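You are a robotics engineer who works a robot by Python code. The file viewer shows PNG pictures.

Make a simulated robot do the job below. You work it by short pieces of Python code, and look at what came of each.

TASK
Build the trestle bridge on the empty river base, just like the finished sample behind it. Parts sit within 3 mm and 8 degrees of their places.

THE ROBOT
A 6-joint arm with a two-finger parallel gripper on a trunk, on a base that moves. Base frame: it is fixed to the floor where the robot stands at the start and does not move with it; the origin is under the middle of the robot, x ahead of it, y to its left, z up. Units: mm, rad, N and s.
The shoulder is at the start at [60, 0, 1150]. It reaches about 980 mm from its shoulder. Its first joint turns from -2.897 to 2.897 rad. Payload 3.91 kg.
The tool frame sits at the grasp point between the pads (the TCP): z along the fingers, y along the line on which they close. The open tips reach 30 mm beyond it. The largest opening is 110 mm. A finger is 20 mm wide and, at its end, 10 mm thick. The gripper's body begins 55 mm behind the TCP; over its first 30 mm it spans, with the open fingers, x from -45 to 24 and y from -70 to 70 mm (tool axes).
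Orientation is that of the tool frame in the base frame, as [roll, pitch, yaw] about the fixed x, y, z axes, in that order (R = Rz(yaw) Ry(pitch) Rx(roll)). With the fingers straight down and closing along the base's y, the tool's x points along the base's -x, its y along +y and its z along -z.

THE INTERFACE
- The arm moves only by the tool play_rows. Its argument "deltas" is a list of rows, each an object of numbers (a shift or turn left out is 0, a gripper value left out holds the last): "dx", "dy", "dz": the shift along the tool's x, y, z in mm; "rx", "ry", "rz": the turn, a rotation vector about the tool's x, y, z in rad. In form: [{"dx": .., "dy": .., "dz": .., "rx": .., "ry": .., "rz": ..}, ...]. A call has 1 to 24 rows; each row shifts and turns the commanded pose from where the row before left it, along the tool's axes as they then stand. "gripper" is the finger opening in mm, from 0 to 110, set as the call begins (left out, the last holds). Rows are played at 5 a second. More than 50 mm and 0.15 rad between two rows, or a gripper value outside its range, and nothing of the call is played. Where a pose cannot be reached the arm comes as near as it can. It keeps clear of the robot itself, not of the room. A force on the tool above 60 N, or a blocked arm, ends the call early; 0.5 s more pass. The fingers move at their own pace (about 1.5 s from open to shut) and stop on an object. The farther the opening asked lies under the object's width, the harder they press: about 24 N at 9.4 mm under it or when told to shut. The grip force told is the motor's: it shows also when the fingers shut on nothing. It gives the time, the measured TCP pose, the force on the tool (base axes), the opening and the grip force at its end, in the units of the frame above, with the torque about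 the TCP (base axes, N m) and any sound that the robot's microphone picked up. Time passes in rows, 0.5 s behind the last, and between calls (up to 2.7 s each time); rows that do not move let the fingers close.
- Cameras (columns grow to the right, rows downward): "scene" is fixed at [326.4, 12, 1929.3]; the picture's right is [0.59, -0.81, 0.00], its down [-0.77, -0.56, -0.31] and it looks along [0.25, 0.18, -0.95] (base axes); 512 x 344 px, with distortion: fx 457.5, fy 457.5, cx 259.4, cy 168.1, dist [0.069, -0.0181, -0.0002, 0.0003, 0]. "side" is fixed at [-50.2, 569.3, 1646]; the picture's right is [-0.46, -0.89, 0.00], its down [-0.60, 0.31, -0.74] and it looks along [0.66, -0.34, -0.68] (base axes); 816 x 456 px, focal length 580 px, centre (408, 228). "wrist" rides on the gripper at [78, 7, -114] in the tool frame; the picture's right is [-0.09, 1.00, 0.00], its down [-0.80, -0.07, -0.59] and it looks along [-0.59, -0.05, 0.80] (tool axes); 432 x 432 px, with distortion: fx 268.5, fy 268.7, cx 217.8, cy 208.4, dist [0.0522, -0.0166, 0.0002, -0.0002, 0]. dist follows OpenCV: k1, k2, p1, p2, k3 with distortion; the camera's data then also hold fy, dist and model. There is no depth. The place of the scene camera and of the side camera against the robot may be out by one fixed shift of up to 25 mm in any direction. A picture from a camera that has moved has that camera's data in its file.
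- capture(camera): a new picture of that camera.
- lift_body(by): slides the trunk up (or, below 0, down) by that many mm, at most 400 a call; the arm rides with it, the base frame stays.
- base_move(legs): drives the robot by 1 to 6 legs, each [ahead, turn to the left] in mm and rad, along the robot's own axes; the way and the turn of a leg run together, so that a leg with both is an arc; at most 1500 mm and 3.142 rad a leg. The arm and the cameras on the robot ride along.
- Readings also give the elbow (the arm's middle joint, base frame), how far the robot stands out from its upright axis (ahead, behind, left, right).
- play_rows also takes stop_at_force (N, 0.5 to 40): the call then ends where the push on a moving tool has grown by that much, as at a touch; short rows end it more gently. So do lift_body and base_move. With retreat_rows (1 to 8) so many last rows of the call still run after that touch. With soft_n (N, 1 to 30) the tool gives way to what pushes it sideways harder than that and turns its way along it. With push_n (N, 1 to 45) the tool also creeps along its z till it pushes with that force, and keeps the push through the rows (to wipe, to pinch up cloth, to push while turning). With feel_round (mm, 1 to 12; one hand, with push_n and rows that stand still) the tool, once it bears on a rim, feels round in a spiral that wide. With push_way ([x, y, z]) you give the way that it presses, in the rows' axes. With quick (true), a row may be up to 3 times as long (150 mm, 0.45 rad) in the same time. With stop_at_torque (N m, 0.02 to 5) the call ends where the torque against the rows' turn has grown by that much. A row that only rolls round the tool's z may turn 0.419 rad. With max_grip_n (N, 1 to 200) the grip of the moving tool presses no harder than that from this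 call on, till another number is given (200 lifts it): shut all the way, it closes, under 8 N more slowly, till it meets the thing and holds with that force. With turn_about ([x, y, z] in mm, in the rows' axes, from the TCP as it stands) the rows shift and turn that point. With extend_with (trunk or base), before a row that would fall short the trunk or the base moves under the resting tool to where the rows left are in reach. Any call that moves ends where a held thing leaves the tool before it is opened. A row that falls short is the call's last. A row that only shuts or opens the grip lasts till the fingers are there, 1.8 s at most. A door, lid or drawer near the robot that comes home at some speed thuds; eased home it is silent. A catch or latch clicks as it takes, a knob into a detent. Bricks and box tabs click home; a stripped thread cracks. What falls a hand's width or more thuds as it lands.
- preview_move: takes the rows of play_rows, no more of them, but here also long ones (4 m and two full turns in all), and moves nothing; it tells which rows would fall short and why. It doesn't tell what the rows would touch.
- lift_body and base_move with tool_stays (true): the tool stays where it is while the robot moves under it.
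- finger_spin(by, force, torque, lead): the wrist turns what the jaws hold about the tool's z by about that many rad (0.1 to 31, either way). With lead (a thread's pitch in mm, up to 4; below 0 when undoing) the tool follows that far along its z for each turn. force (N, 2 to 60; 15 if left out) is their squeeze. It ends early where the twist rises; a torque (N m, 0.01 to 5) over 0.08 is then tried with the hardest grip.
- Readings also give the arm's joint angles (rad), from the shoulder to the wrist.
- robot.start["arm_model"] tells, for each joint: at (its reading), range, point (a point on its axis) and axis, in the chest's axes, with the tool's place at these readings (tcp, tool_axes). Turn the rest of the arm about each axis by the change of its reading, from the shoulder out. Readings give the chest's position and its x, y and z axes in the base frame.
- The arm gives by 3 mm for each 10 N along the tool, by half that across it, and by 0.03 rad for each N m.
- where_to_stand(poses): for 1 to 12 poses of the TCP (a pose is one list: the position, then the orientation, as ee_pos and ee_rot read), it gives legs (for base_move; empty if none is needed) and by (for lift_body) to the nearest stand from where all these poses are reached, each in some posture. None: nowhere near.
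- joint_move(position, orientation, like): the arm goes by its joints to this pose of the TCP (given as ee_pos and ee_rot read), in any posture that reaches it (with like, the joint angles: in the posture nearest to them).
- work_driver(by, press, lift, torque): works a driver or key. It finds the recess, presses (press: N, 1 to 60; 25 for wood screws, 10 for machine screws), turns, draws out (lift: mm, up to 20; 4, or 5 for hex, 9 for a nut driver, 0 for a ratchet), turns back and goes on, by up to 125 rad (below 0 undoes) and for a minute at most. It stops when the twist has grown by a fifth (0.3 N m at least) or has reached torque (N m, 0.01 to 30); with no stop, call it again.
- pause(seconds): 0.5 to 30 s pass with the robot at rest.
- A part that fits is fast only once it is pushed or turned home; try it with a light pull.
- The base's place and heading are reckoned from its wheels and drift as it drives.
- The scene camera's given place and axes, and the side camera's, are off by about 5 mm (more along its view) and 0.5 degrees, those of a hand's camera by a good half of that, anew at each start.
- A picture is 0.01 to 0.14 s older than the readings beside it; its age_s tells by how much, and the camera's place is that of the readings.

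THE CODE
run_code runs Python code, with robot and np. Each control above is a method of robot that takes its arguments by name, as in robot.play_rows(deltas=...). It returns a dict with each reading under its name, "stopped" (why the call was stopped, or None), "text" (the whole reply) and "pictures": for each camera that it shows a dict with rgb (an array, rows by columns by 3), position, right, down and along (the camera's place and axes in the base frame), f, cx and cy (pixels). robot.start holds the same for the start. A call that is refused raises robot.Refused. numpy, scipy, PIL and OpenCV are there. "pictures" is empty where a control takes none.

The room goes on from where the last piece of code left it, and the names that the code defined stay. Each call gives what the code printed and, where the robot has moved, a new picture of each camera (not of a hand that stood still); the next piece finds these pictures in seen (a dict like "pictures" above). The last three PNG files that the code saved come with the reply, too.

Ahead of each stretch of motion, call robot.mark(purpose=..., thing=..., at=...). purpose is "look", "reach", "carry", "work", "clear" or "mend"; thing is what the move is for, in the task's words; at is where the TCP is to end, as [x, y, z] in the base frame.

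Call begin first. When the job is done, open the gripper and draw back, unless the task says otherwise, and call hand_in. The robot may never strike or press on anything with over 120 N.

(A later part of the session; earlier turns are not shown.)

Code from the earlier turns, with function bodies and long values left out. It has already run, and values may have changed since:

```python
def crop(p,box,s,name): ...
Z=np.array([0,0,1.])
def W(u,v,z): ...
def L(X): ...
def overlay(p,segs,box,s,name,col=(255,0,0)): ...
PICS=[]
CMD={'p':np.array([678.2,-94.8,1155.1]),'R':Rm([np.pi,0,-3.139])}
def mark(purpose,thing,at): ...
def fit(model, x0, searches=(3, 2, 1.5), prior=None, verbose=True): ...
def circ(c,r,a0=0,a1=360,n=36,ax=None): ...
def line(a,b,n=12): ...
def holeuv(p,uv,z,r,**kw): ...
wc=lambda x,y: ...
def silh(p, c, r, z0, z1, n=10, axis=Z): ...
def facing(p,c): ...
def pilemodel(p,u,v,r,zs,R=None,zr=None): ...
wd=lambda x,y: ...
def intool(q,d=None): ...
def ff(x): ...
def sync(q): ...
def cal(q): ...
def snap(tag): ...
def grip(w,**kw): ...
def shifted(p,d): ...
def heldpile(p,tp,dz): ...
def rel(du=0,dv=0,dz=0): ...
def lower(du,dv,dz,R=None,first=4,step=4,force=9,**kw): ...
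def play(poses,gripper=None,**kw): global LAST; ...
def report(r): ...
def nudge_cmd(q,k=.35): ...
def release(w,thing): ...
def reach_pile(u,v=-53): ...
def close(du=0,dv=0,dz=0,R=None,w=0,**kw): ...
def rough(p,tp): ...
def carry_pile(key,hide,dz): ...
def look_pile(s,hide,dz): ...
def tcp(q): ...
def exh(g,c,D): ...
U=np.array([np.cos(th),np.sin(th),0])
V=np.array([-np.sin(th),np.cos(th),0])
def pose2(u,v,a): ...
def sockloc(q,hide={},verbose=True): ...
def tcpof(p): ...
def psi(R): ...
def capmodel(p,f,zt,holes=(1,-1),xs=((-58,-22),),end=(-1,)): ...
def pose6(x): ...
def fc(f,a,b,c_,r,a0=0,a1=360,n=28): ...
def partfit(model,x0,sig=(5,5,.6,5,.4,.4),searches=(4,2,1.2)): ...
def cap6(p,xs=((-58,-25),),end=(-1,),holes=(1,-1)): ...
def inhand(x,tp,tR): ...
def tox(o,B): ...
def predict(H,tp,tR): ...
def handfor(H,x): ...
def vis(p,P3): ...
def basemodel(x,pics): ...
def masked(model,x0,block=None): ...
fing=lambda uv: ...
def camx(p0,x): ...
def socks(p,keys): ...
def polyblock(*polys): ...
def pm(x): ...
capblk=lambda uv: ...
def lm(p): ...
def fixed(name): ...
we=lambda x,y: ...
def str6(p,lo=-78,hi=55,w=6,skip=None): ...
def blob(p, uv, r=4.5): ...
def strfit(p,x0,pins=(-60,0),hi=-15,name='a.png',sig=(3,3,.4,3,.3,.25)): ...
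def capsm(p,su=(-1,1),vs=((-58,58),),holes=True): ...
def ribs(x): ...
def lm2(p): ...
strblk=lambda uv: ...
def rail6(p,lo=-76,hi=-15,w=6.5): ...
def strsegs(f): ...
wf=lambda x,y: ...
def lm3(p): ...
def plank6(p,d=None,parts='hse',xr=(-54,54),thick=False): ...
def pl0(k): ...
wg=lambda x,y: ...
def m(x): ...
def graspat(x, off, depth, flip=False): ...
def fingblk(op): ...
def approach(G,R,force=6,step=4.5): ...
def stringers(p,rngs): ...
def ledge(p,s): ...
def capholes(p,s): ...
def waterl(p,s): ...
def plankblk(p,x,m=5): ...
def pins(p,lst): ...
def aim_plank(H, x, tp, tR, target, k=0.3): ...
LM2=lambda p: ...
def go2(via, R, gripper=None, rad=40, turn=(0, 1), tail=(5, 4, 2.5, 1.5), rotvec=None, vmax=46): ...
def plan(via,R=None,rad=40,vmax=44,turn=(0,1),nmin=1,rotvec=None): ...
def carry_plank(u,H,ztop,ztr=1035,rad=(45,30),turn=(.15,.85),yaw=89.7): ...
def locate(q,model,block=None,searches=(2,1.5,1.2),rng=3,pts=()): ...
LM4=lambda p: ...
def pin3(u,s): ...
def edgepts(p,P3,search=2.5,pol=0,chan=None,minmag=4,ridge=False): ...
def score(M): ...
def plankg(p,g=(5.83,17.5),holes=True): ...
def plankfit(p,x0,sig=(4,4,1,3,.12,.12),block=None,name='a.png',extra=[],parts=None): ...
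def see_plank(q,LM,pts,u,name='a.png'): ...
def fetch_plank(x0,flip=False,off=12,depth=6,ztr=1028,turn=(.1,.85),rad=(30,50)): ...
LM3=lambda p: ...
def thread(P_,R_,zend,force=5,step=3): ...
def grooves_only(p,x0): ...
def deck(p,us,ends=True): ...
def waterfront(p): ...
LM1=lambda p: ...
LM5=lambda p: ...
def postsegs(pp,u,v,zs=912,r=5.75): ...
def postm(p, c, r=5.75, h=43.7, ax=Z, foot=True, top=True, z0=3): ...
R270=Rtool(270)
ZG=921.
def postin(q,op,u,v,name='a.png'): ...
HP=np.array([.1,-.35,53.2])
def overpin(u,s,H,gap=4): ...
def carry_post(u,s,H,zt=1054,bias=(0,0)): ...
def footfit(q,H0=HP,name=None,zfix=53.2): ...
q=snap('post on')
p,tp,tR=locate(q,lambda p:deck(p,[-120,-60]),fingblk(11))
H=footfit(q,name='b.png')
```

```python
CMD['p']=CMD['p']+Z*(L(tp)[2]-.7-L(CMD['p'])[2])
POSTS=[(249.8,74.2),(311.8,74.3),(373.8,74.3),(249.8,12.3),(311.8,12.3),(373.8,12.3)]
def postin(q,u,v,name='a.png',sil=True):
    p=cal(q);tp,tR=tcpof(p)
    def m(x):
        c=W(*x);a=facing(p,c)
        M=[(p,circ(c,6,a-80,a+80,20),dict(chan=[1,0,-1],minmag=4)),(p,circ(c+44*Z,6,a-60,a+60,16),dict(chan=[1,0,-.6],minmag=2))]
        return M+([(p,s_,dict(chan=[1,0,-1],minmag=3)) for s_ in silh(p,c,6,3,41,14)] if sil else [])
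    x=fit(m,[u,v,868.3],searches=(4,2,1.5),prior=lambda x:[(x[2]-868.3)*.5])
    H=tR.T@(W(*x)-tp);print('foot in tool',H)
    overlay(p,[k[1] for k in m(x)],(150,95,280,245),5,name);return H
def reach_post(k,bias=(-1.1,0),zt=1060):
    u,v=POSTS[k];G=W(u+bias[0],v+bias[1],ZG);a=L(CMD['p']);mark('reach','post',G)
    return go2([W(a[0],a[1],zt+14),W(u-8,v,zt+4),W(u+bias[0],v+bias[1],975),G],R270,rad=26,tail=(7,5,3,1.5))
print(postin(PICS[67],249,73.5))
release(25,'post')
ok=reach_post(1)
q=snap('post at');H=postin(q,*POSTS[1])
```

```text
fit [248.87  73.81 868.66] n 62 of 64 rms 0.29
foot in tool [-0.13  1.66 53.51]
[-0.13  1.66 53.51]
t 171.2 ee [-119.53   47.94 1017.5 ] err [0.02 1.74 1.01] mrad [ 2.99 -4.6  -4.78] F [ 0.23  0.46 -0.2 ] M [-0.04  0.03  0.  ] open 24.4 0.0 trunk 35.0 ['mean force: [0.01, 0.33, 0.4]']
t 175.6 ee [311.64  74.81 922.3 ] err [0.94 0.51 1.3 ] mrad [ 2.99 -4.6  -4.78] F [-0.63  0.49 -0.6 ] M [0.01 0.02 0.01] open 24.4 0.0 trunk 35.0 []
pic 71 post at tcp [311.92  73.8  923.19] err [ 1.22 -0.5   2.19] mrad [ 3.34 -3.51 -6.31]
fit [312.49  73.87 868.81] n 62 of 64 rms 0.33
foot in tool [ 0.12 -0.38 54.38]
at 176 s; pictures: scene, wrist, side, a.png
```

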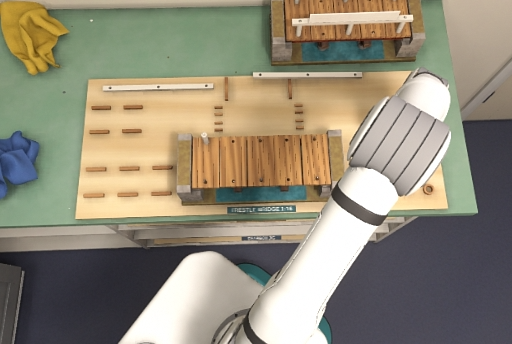

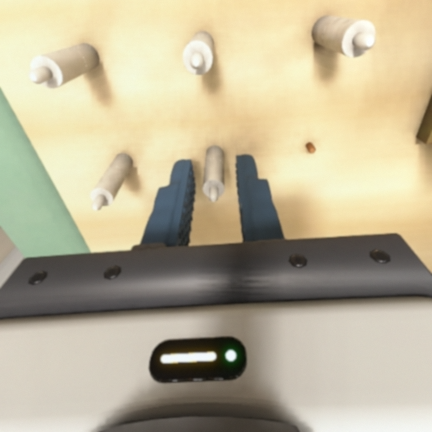

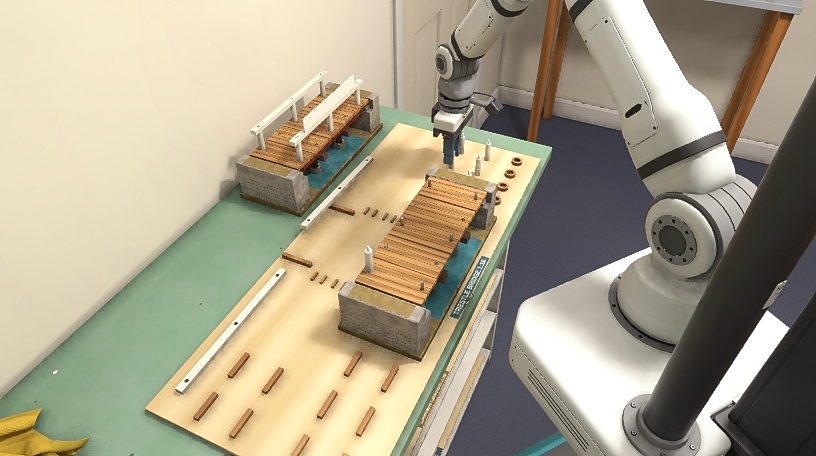

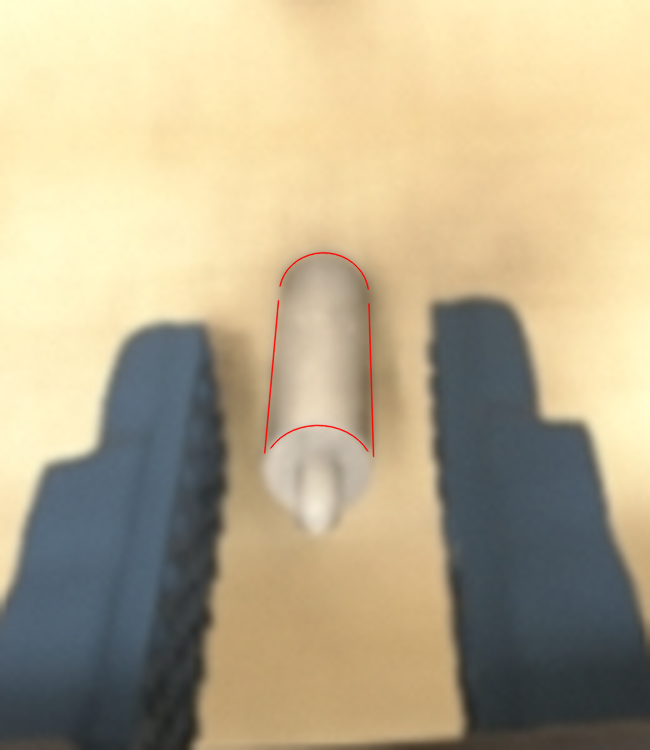

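```python
def overpin(u,s,H,gap=5):return pin3(u,s)+gap*Z-R270@H
def heldfit(q,H0,name='b.png',sz=1.5):
    p=cal(q);tp,tR=tcpof(p);ax=(tR[:,0],tR[:,1])
    def m(x):
        c=tp+tR@x
        return [(p,circ(c,6,-75,75,24,ax=ax),dict(chan=[1,0,-1],minmag=4)),(p,circ(c-44*tR[:,2],6,-35,35,12,ax=ax),dict(chan=[1,0,-.6],minmag=2))]
    x=fit(m,H0,searches=(3,2,1.5),prior=lambda x:[(x[2]-H0[2])*.3/sz,(x[0]-H0[0])*.3/.5])
    if name:overlay(p,[k[1] for k in m(x)],(185,125,245,210),10,name)
    return x
def overcheck(u,s,H0,lm,tag='post over'):
    q=snap(tag);p,tp,tR=locate(q,lm,fingblk(11));H=heldfit(q,H0)
    F=L(tp+tR@H);print('tcp',L(tp),'cmd',L(CMD['p']),'H',H,'foot',F,'pin',L(pin3(u,s)))
    overlay(p,p['segs']+[m[1] for m in postm(p,tp+tR@H,6,44)]+[circ(pin3(u,s)-16.4*Z,2.5)]+sum([[m[1] for m in postm(p,c,6,44)] for c in SET.values() if ((c-p['position'])@p['along'])>60 and vis(p,c[None])[0]],[]),(0,0,432,245),3.5,'a.png')
    return p,tp,tR,H
SET={(-120,1):pin3(-120,1)-16.4*Z}
close(0,0,0,w=0)
q=snap('post held');H1=heldfit(q,np.array([H[0],0,H[2]]));print(H1)
ok=carry_post(0,1,H1,bias=(-.3,0))
p,tp,tR,H2=overcheck(0,1,H1,lambda p:deck(p,[-60,0,60]))
```

```text
t 176.4 ee [311.69  74.39 922.  ] err [0.99 0.09 1.  ] mrad [ 2.99 -4.6  -4.78] F [ 1.26  0.15 -0.2 ] M [0.01 0.03 0.  ] open 10.8 24.0 trunk 35.0 ['mean force: [0.12, -0.12, 0.19]']
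pic 72 post held tcp [312.16  74.57 922.4 ] err [1.46 0.27 1.4 ] mrad [ 3.64 -2.56 -3.73]
fit [ 0.76 -0.15 52.77] n 37 of 36 rms 0.36
[ 0.76 -0.15 52.77]
t 179.8 ee [   0.91   45.7  1035.6 ] err [ 0.56 -1.16 -0.57] mrad [ 2.99 -4.6  -4.78] F [-0.2 -0.1  0.2] M [0.03 0.02 0.  ] open 10.8 23.7 trunk 35.0 []
pic 73 post over tcp [   1.31   47.3  1036.48] err [0.96 0.44 0.32] mrad [ 3.33 -3.08 -5.3 ]
fit [ 0.45 -0.65  0.   -3.11 -0.99  0.31] n 214 of 221 rms 0.12
fit [ 1.13 -0.   52.22] n 37 of 36 rms 0.43
tcp [   1.85   46.31 1036.25] cmd [   0.35   46.86 1036.17] H [ 1.13 -0.   52.22] foot [  2.06  45.2  984.04] pin [  0.8  46.1 978.4]
at 180 s; pictures: scene, wrist, side, b.png, a.png
```

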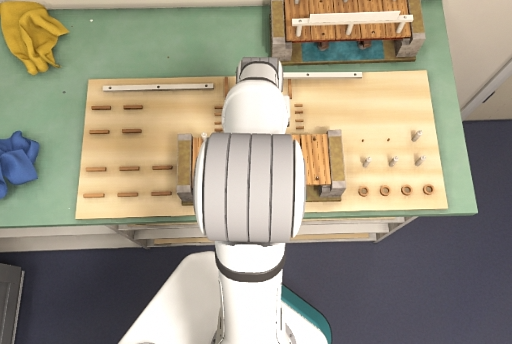

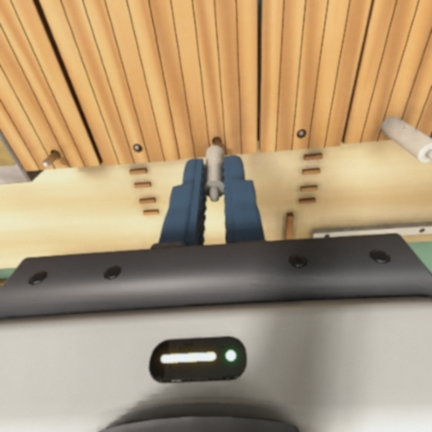

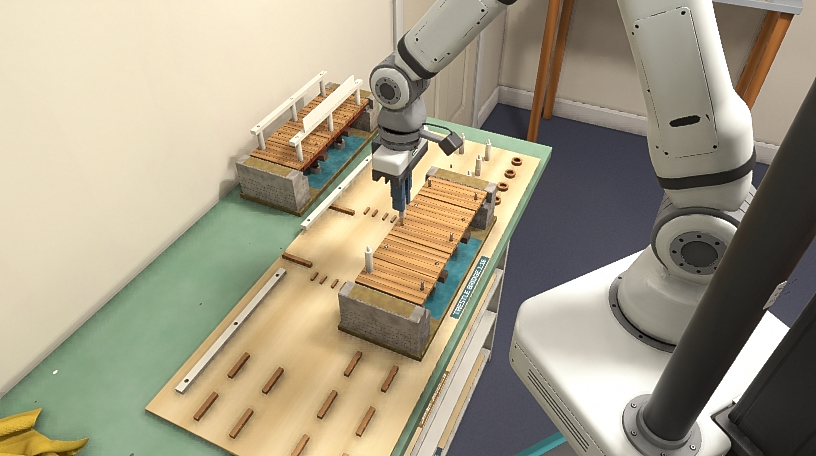

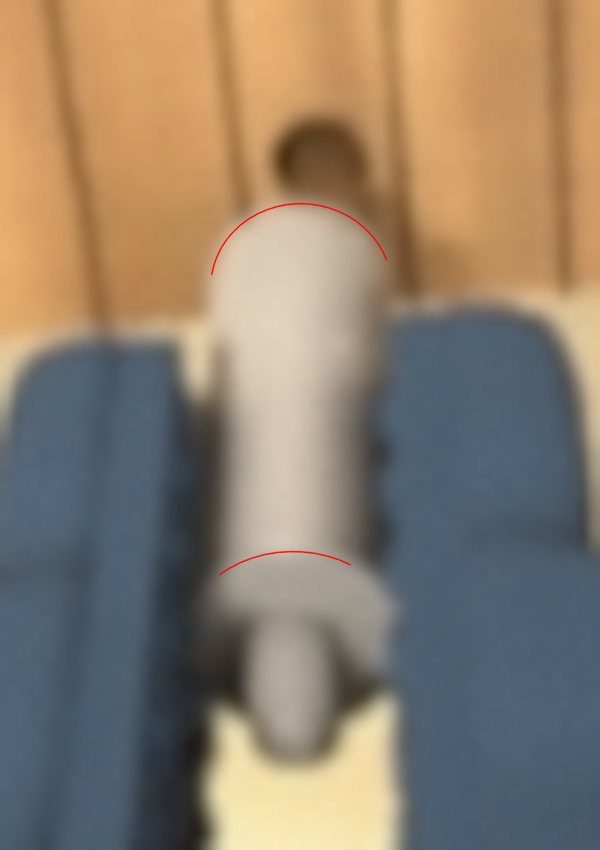

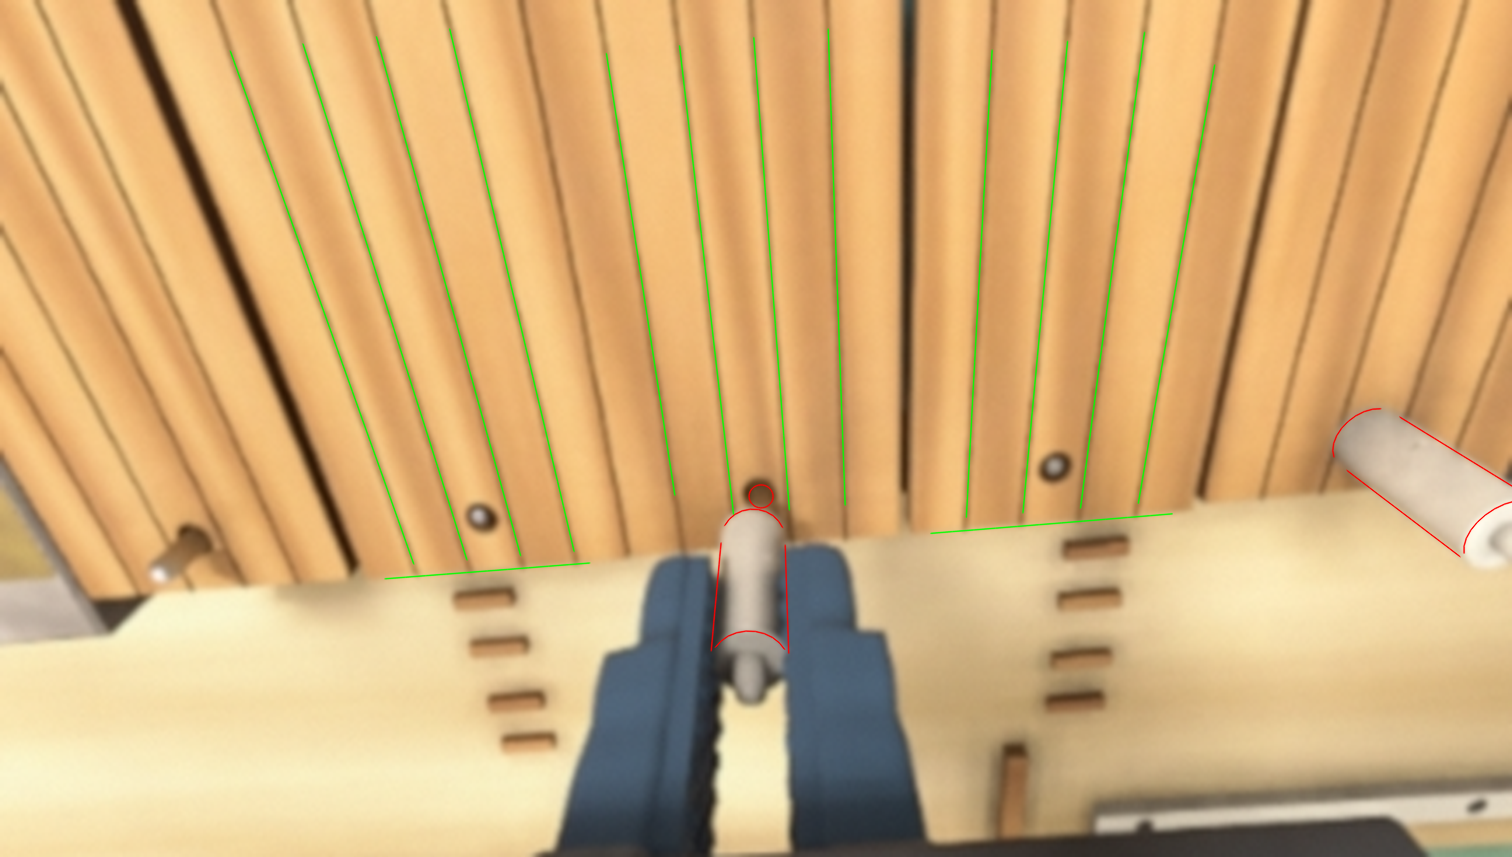

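```python
def oncheck(u,s,H0,lm):
    q=snap('post on');p,tp,tR=locate(q,lm,fingblk(11));H=footfit(q,H0,zfix=H0[2])
    print('tcp',L(tp),'cmd',L(CMD['p']),'H',H,'foot',L(tp+tR@H),'pin',L(pin3(u,s)))
    overlay(p,p['segs']+[m[1] for m in postm(p,pin3(u,s)-16.4*Z,6,44)],(110,60,320,245),5,'a.png');return p,tp,tR
Hh=np.array([.2,0,54.3])
ok=lower(-1.1,0,22,first=2.5,step=3.5,force=6)
p,tp,tR=oncheck(0,1,Hh,lambda p:deck(p,[-60,0,60]))
```

```text
t 181.5 ee [  -2.18   46.47 1015.3 ] err [-1.43 -0.39  1.13] mrad [ 2.99 -4.6  -4.78] F [-0.77  0.48  0.8 ] M [0.03 0.01 0.02] open 10.8 24.4 trunk 35.0 []
pic 74 post on tcp [  -0.94   47.38 1017.14] err [-0.19  0.52  2.97] mrad [ 2.72 -3.18 -5.79]
fit [ 0.36 -0.91 -0.79 -1.34 -2.38 -3.99] n 211 of 213 rms 0.16
fit [ 0.18 -0.09] n 24 of 24 rms 0.4
tcp [   0.01   46.28 1016.27] cmd [  -0.75   46.86 1014.17] H [ 0.18 -0.09 54.3 ] foot [  0.4   46.18 961.97] pin [  0.8  46.1 978.4]
at 181 s; pictures: scene, wrist, side, a.png
```

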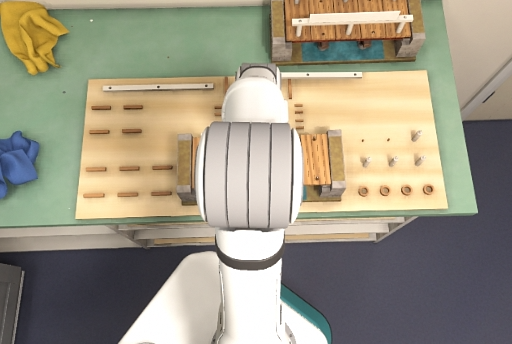

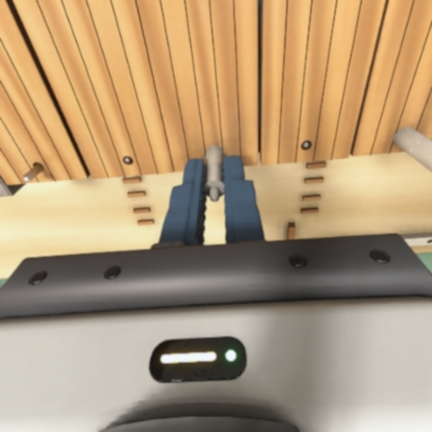

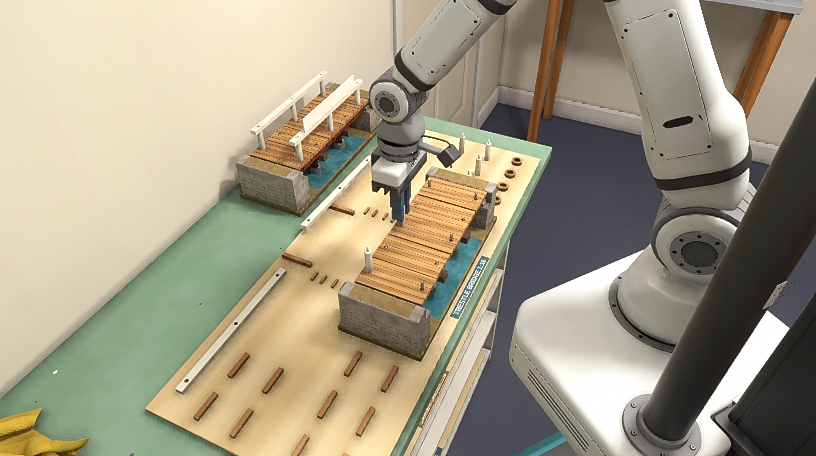

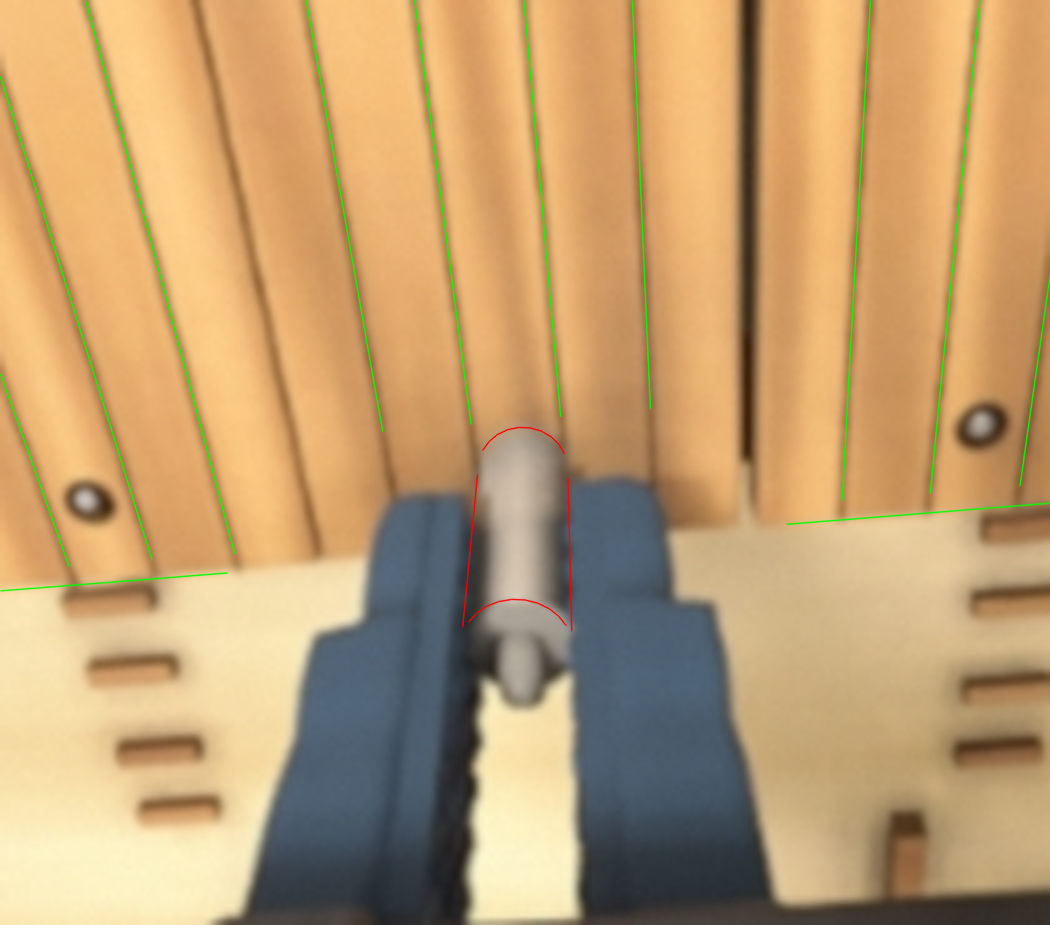

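```python
SET[0,1]=pin3(0,1)-16.4*Z
CMD['p']=CMD['p']+Z*1.0
release(25,'post')
ok=reach_post(2,bias=(-.9,0))
q=snap('post at');H=postin(q,*POSTS[2])
```

```text
t 182.0 ee [  -0.85   47.84 1013.4 ] err [-0.1   0.98 -1.77] mrad [ 2.99 -4.6  -4.78] F [ 0.03 -0.28  0.  ] M [ 0.02  0.02 -0.02] open 24.8 0.1 trunk 35.0 ['mean force: [-0.12, 0.13, 0.41]']
t 186.2 ee [373.91  75.33 921.  ] err [1.01 1.03 0.  ] mrad [ 2.99 -4.6  -4.78] F [ 0.01 -0.64  1.1 ] M [-0.02  0.01 -0.03] open 24.8 0.1 trunk 35.0 []
pic 75 post at tcp [373.02  74.27 921.4 ] err [ 0.12 -0.03  0.4 ] mrad [ 2.36 -2.29 -4.23]
fit [373.36  73.91 868.25] n 60 of 64 rms 0.28
foot in tool [ 0.49 -0.21 53.15]
at 186 s; pictures: scene, wrist, side, a.png
```

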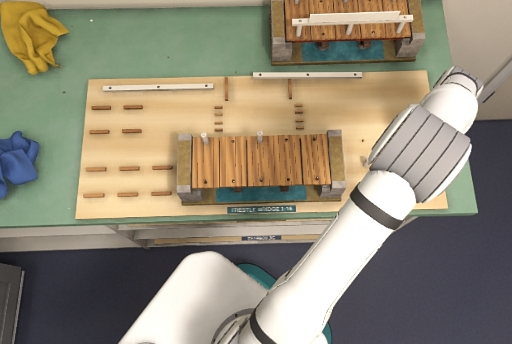

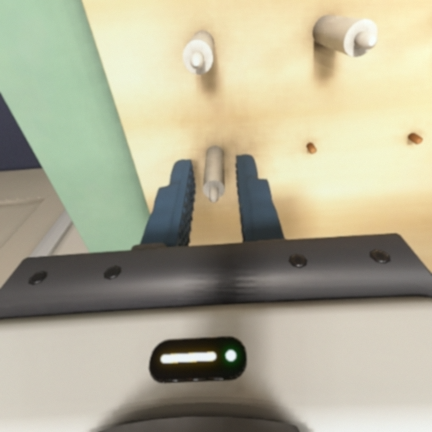

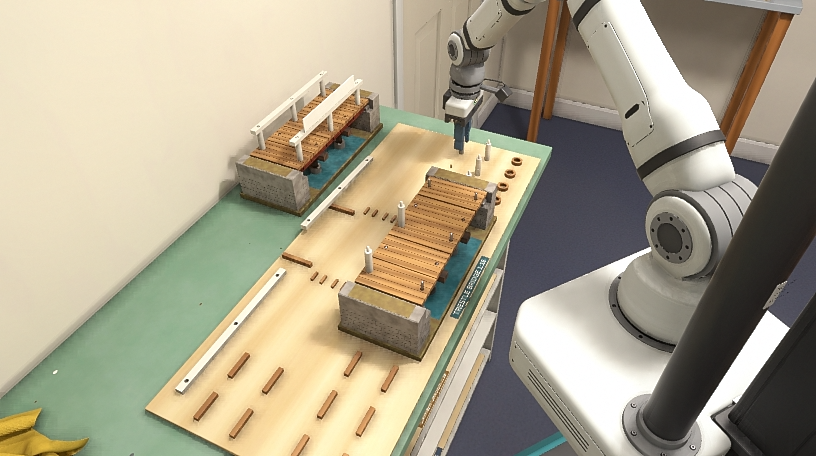

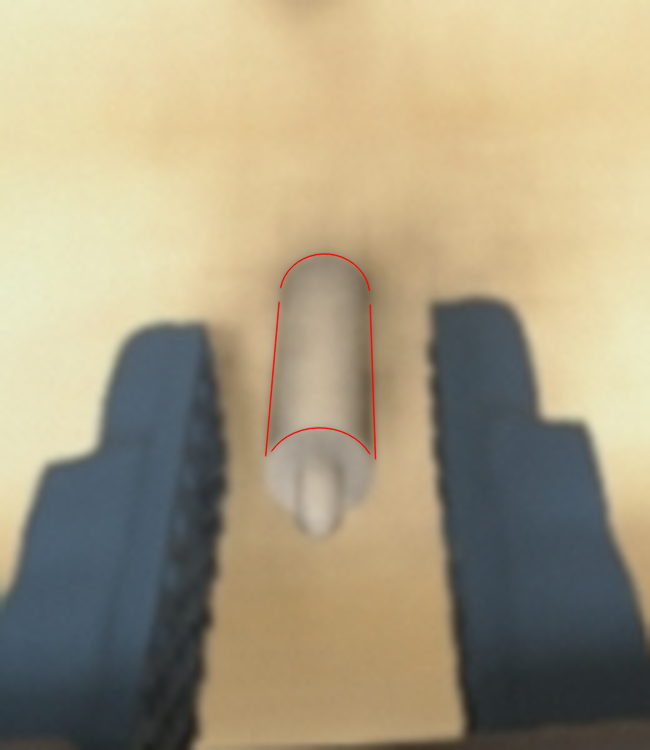

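```python
def heldfit(q,H0,name='b.png',sz=.4):
    H=footfit(q,H0,name=name,zfix=H0[2]);return H
Hh=np.array([.35,0,53.4])
close(0,0,0,w=0)
q=snap('post held');print(heldfit(q,Hh))
ok=carry_post(120,1,Hh,bias=(-.9,0))
p,tp,tR,H2=overcheck(120,1,Hh,lambda p:deck(p,[60,120]))
```

```text
t 187.0 ee [373.7   75.24 921.5 ] err [0.8  0.94 0.5 ] mrad [ 2.99 -4.6  -4.78] F [0.06 0.08 0.3 ] M [ 0.02 -0.03  0.02] open 10.6 24.4 trunk 35.0 ['mean force: [0.09, -0.07, -0.26]']
pic 76 post held tcp [372.76  74.2  921.88] err [-0.14 -0.1   0.88] mrad [ 2.05 -2.47 -4.25]
fit [-0.37 -0.19] n 24 of 24 rms 0.25
[-0.37 -0.19 53.4 ]
t 190.2 ee [ 121.08   46.22 1035.6 ] err [ 1.18 -0.23 -1.2 ] mrad [ 2.99 -4.6  -4.78] F [ 0.05 -0.42 -0.2 ] M [ 0.    0.02 -0.01] open 10.6 24.0 trunk 35.0 []
pic 77 post over tcp [ 121.48   46.83 1036.55] err [ 1.58  0.38 -0.25] mrad [ 5.4  -4.07 -4.69]
fit [-0.16 -1.75 -0.08  0.18  0.31 -4.87] n 142 of 138 rms 0.17
fit [-0.09 -0.1 ] n 23 of 24 rms 0.21
tcp [ 121.68   45.05 1036.48] cmd [ 119.9    46.45 1036.8 ] H [-0.09 -0.1  53.4 ] foot [121.98  45.44 983.09] pin [120.8  46.1 978.4]
at 190 s; pictures: scene, wrist, side, b.png, a.png
```

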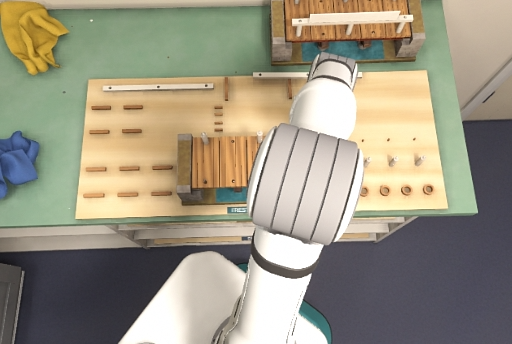

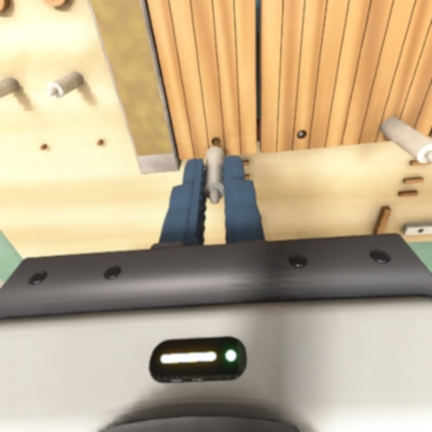

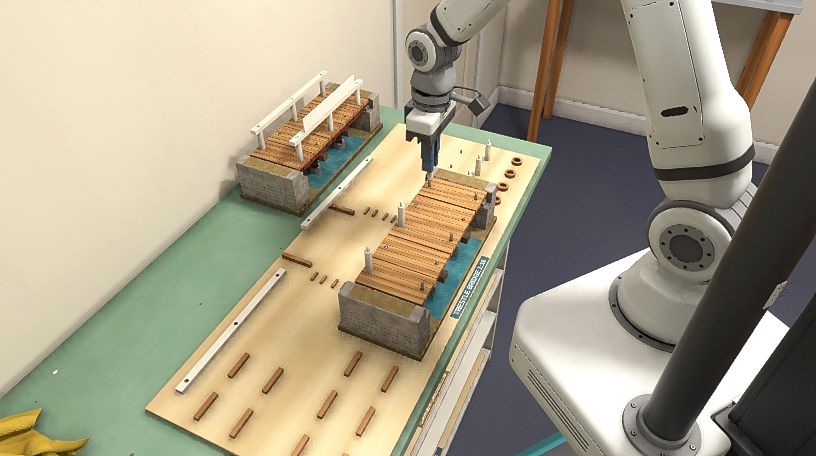

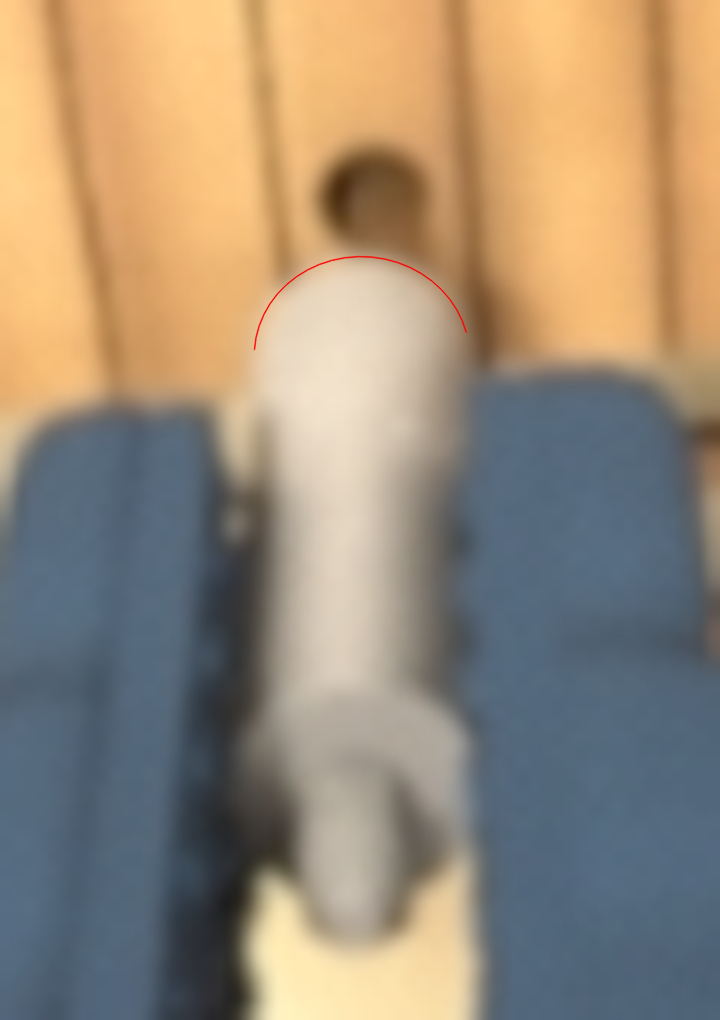

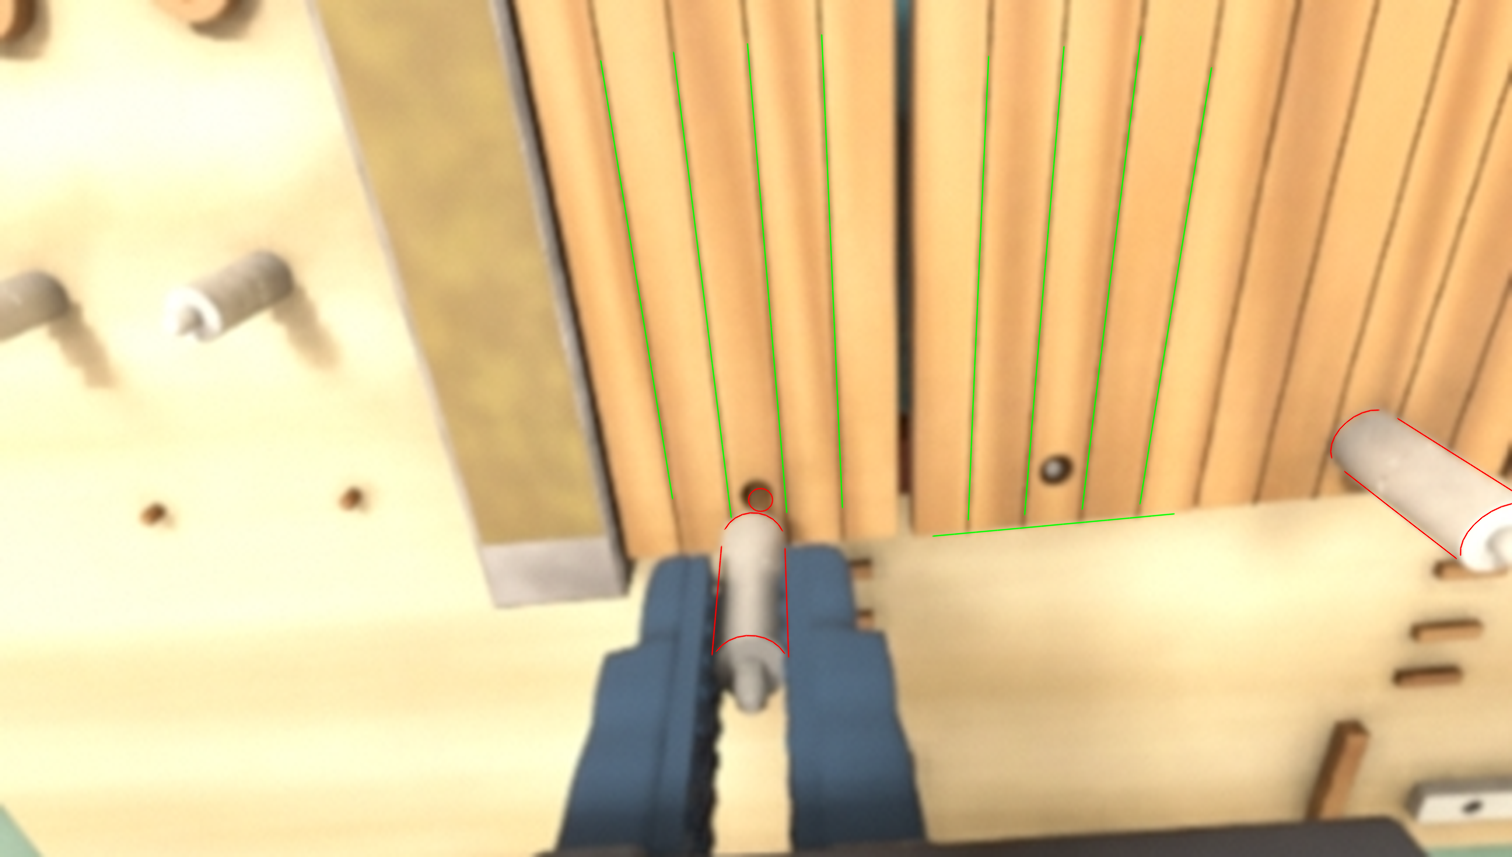

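```python
ok=lower(-.8,.3,22.3,first=2.5,step=3.5,force=6)
p,tp,tR=oncheck(120,1,Hh,lambda p:deck(p,[60,120]))
```

```text
t 191.9 ee [ 119.92   47.   1014.2 ] err [ 0.82  0.25 -0.3 ] mrad [ 2.99 -4.6  -4.78] F [-0.02 -1.    1.2 ] M [-0.02 -0.01  0.  ] open 10.6 23.8 trunk 35.0 []
pic 78 post on tcp [ 119.58   46.36 1014.77] err [ 0.48 -0.39  0.27] mrad [ 3.21 -3.01 -5.21]
fit [ 0.88 -0.42 -0.05  0.99 -0.03 -3.24] n 137 of 131 rms 0.14
fit [-0.23  0.02] n 24 of 24 rms 0.42
tcp [ 120.73   46.03 1014.8 ] cmd [ 119.1    46.75 1014.5 ] H [-0.23  0.02 53.4 ] foot [120.87  46.47 961.4 ] pin [120.8  46.1 978.4]
at 192 s; pictures: scene, wrist, side, a.png
```

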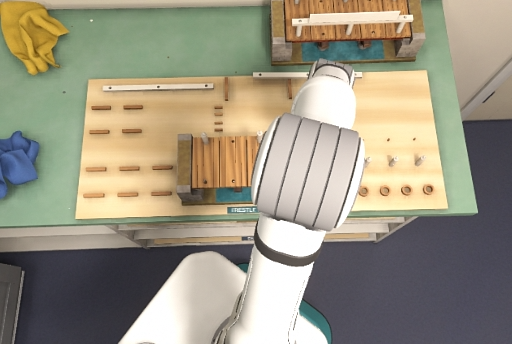

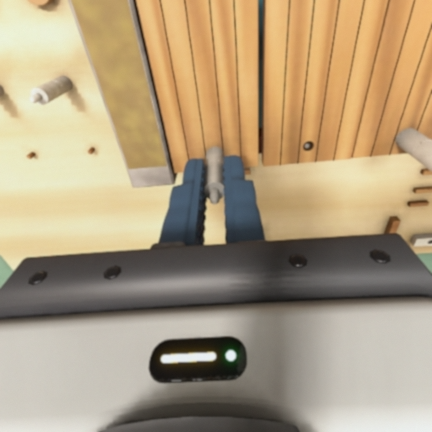

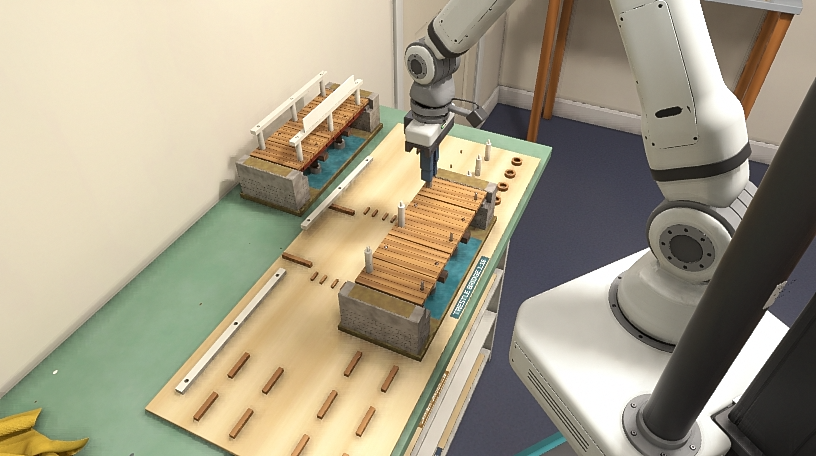

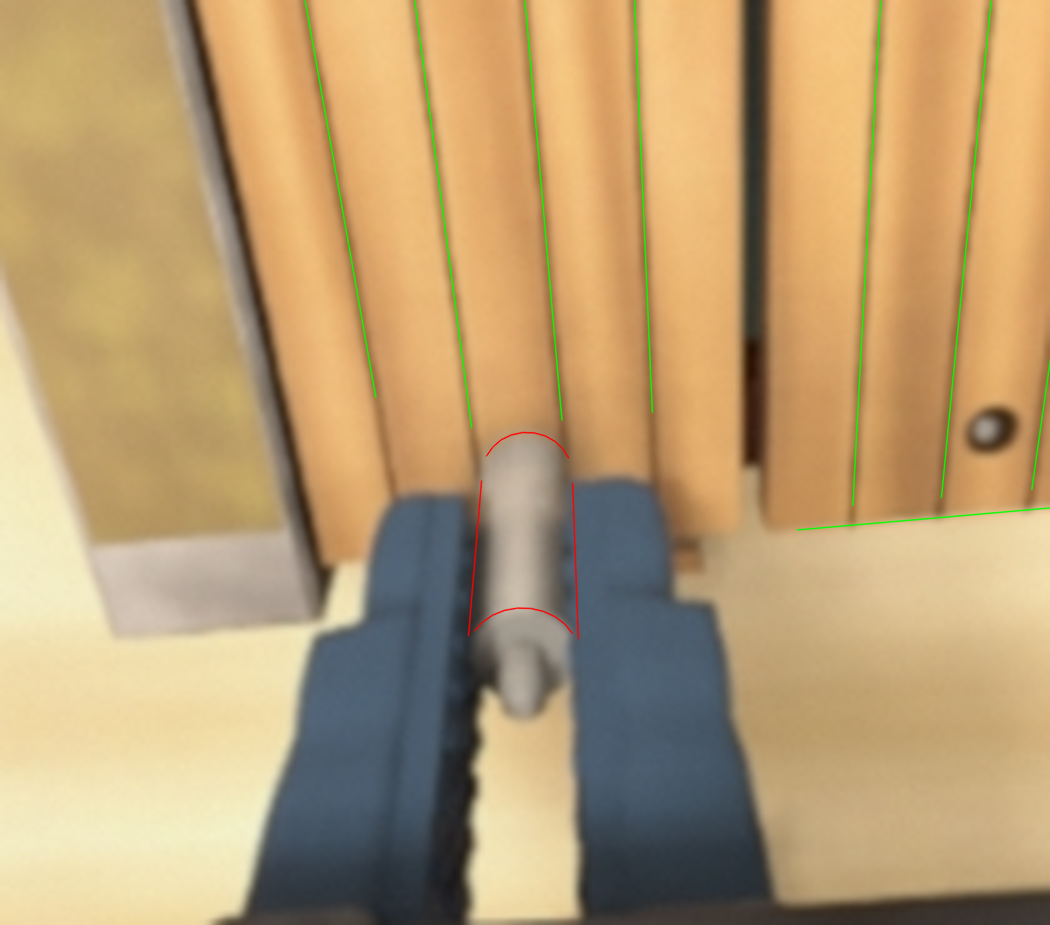

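```python
SET[120,1]=pin3(120,1)-16.4*Z
release(25,'post')
ok=reach_post(3,bias=(-1.1,0),zt=1056)
q=snap('post at');H=postin(q,*POSTS[3])
```

```text
t 193.3 ee [ 120.05   47.66 1013.8 ] err [ 0.95  0.91 -0.7 ] mrad [ 2.99 -4.6  -4.78] F [-0.4  -0.19  0.5 ] M [ 0.05 -0.02  0.  ] open 24.7 0.1 trunk 35.0 ['mean force: [-0.02, 0.09, 1.67]']
t 196.2 ee [249.22  12.3  919.1 ] err [ 0.52 -0.   -1.9 ] mrad [ 2.99 -4.6  -4.78] F [-0.35  0.53  0.4 ] M [-0.   -0.02  0.01] open 24.7 0.0 trunk 35.0 []
pic 79 post at tcp [249.08  13.31 920.39] err [ 0.38  1.01 -0.61] mrad [ 3.48 -2.55 -3.63]
fit [249.49  13.16 867.88] n 62 of 64 rms 0.32
foot in tool [ 0.33 -0.27 52.51]
at 196 s; pictures: scene, wrist, side, a.png
```

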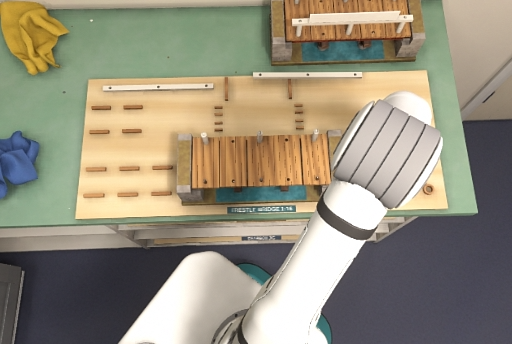

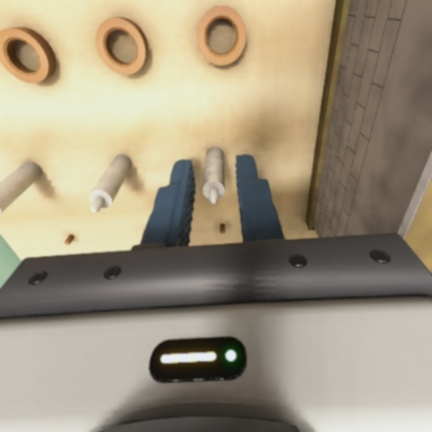

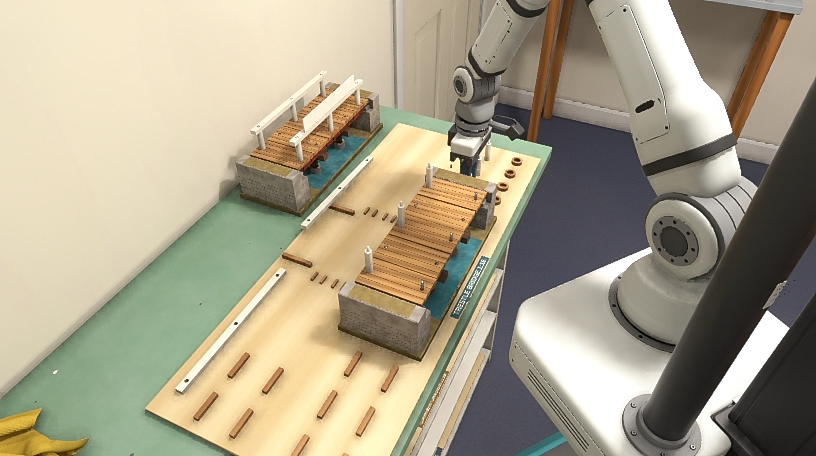

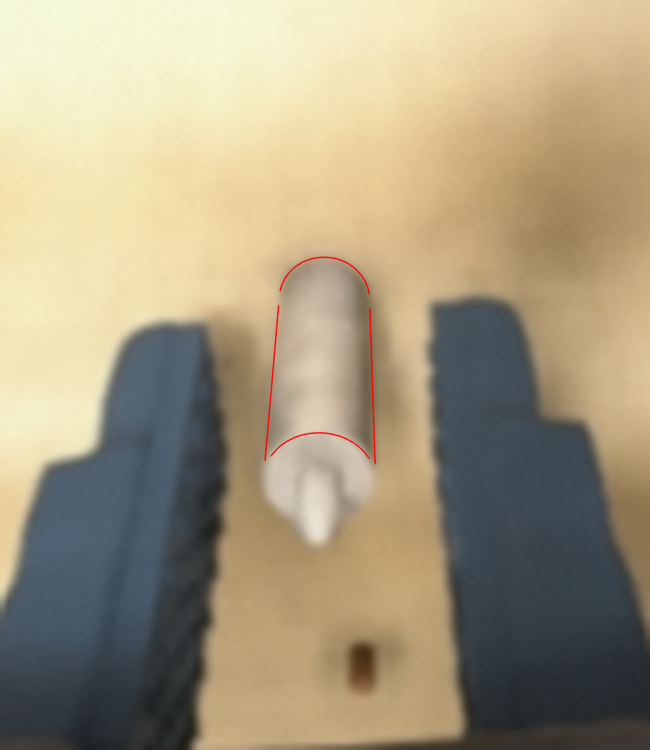

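```python
Hh=np.array([.1,0,52.6])
close(0,0,0,w=0)
q=snap('post held');print(heldfit(q,Hh))
ok=carry_post(-120,-1,Hh,bias=(-.6,.2))
p,tp,tR,H2=overcheck(-120,-1,Hh,lambda p:deck(p,[-120,-60])+waterfront(p))
```

```text
t 197.0 ee [249.33  12.6  918.8 ] err [ 0.63  0.3  -2.2 ] mrad [ 0.99 -2.6  -4.77] F [ 0.11  0.3  -0.3 ] M [ 0.02 -0.01  0.02] open 10.7 24.2 trunk 35.0 ['mean force: [-0.13, -0.3, 0.11]']
pic 80 post held tcp [249.18  13.59 920.08] err [ 0.48  1.29 -0.92] mrad [ 3.3  -2.46 -3.65]
fit [ 0.27 -0.18] n 24 of 24 rms 0.15
[ 0.27 -0.18 52.6 ]
t 200.7 ee [-120.07  -46.01 1035.  ] err [ 0.23 -0.01 -1.  ] mrad [ 2.99 -4.6  -4.78] F [-0.59 -0.43  0.5 ] M [-0.03  0.01  0.04] open 10.7 24.5 trunk 35.0 []
pic 81 post over tcp [-119.19  -46.69 1035.65] err [ 1.11 -0.69 -0.35] mrad [ 4.24 -3.17 -5.74]
fit [-0.65 -0.62  0.7   1.51  0.26 -1.34] n 117 of 116 rms 0.23
fit [0.6  0.08] n 24 of 24 rms 0.22
tcp [-119.76  -47.15 1036.47] cmd [-120.3  -46.  1036. ] H [ 0.6   0.08 52.6 ] foot [-119.69  -47.45  983.87] pin [-119.7  -46.3  978.4]
at 201 s; pictures: scene, wrist, side, b.png, a.png
```

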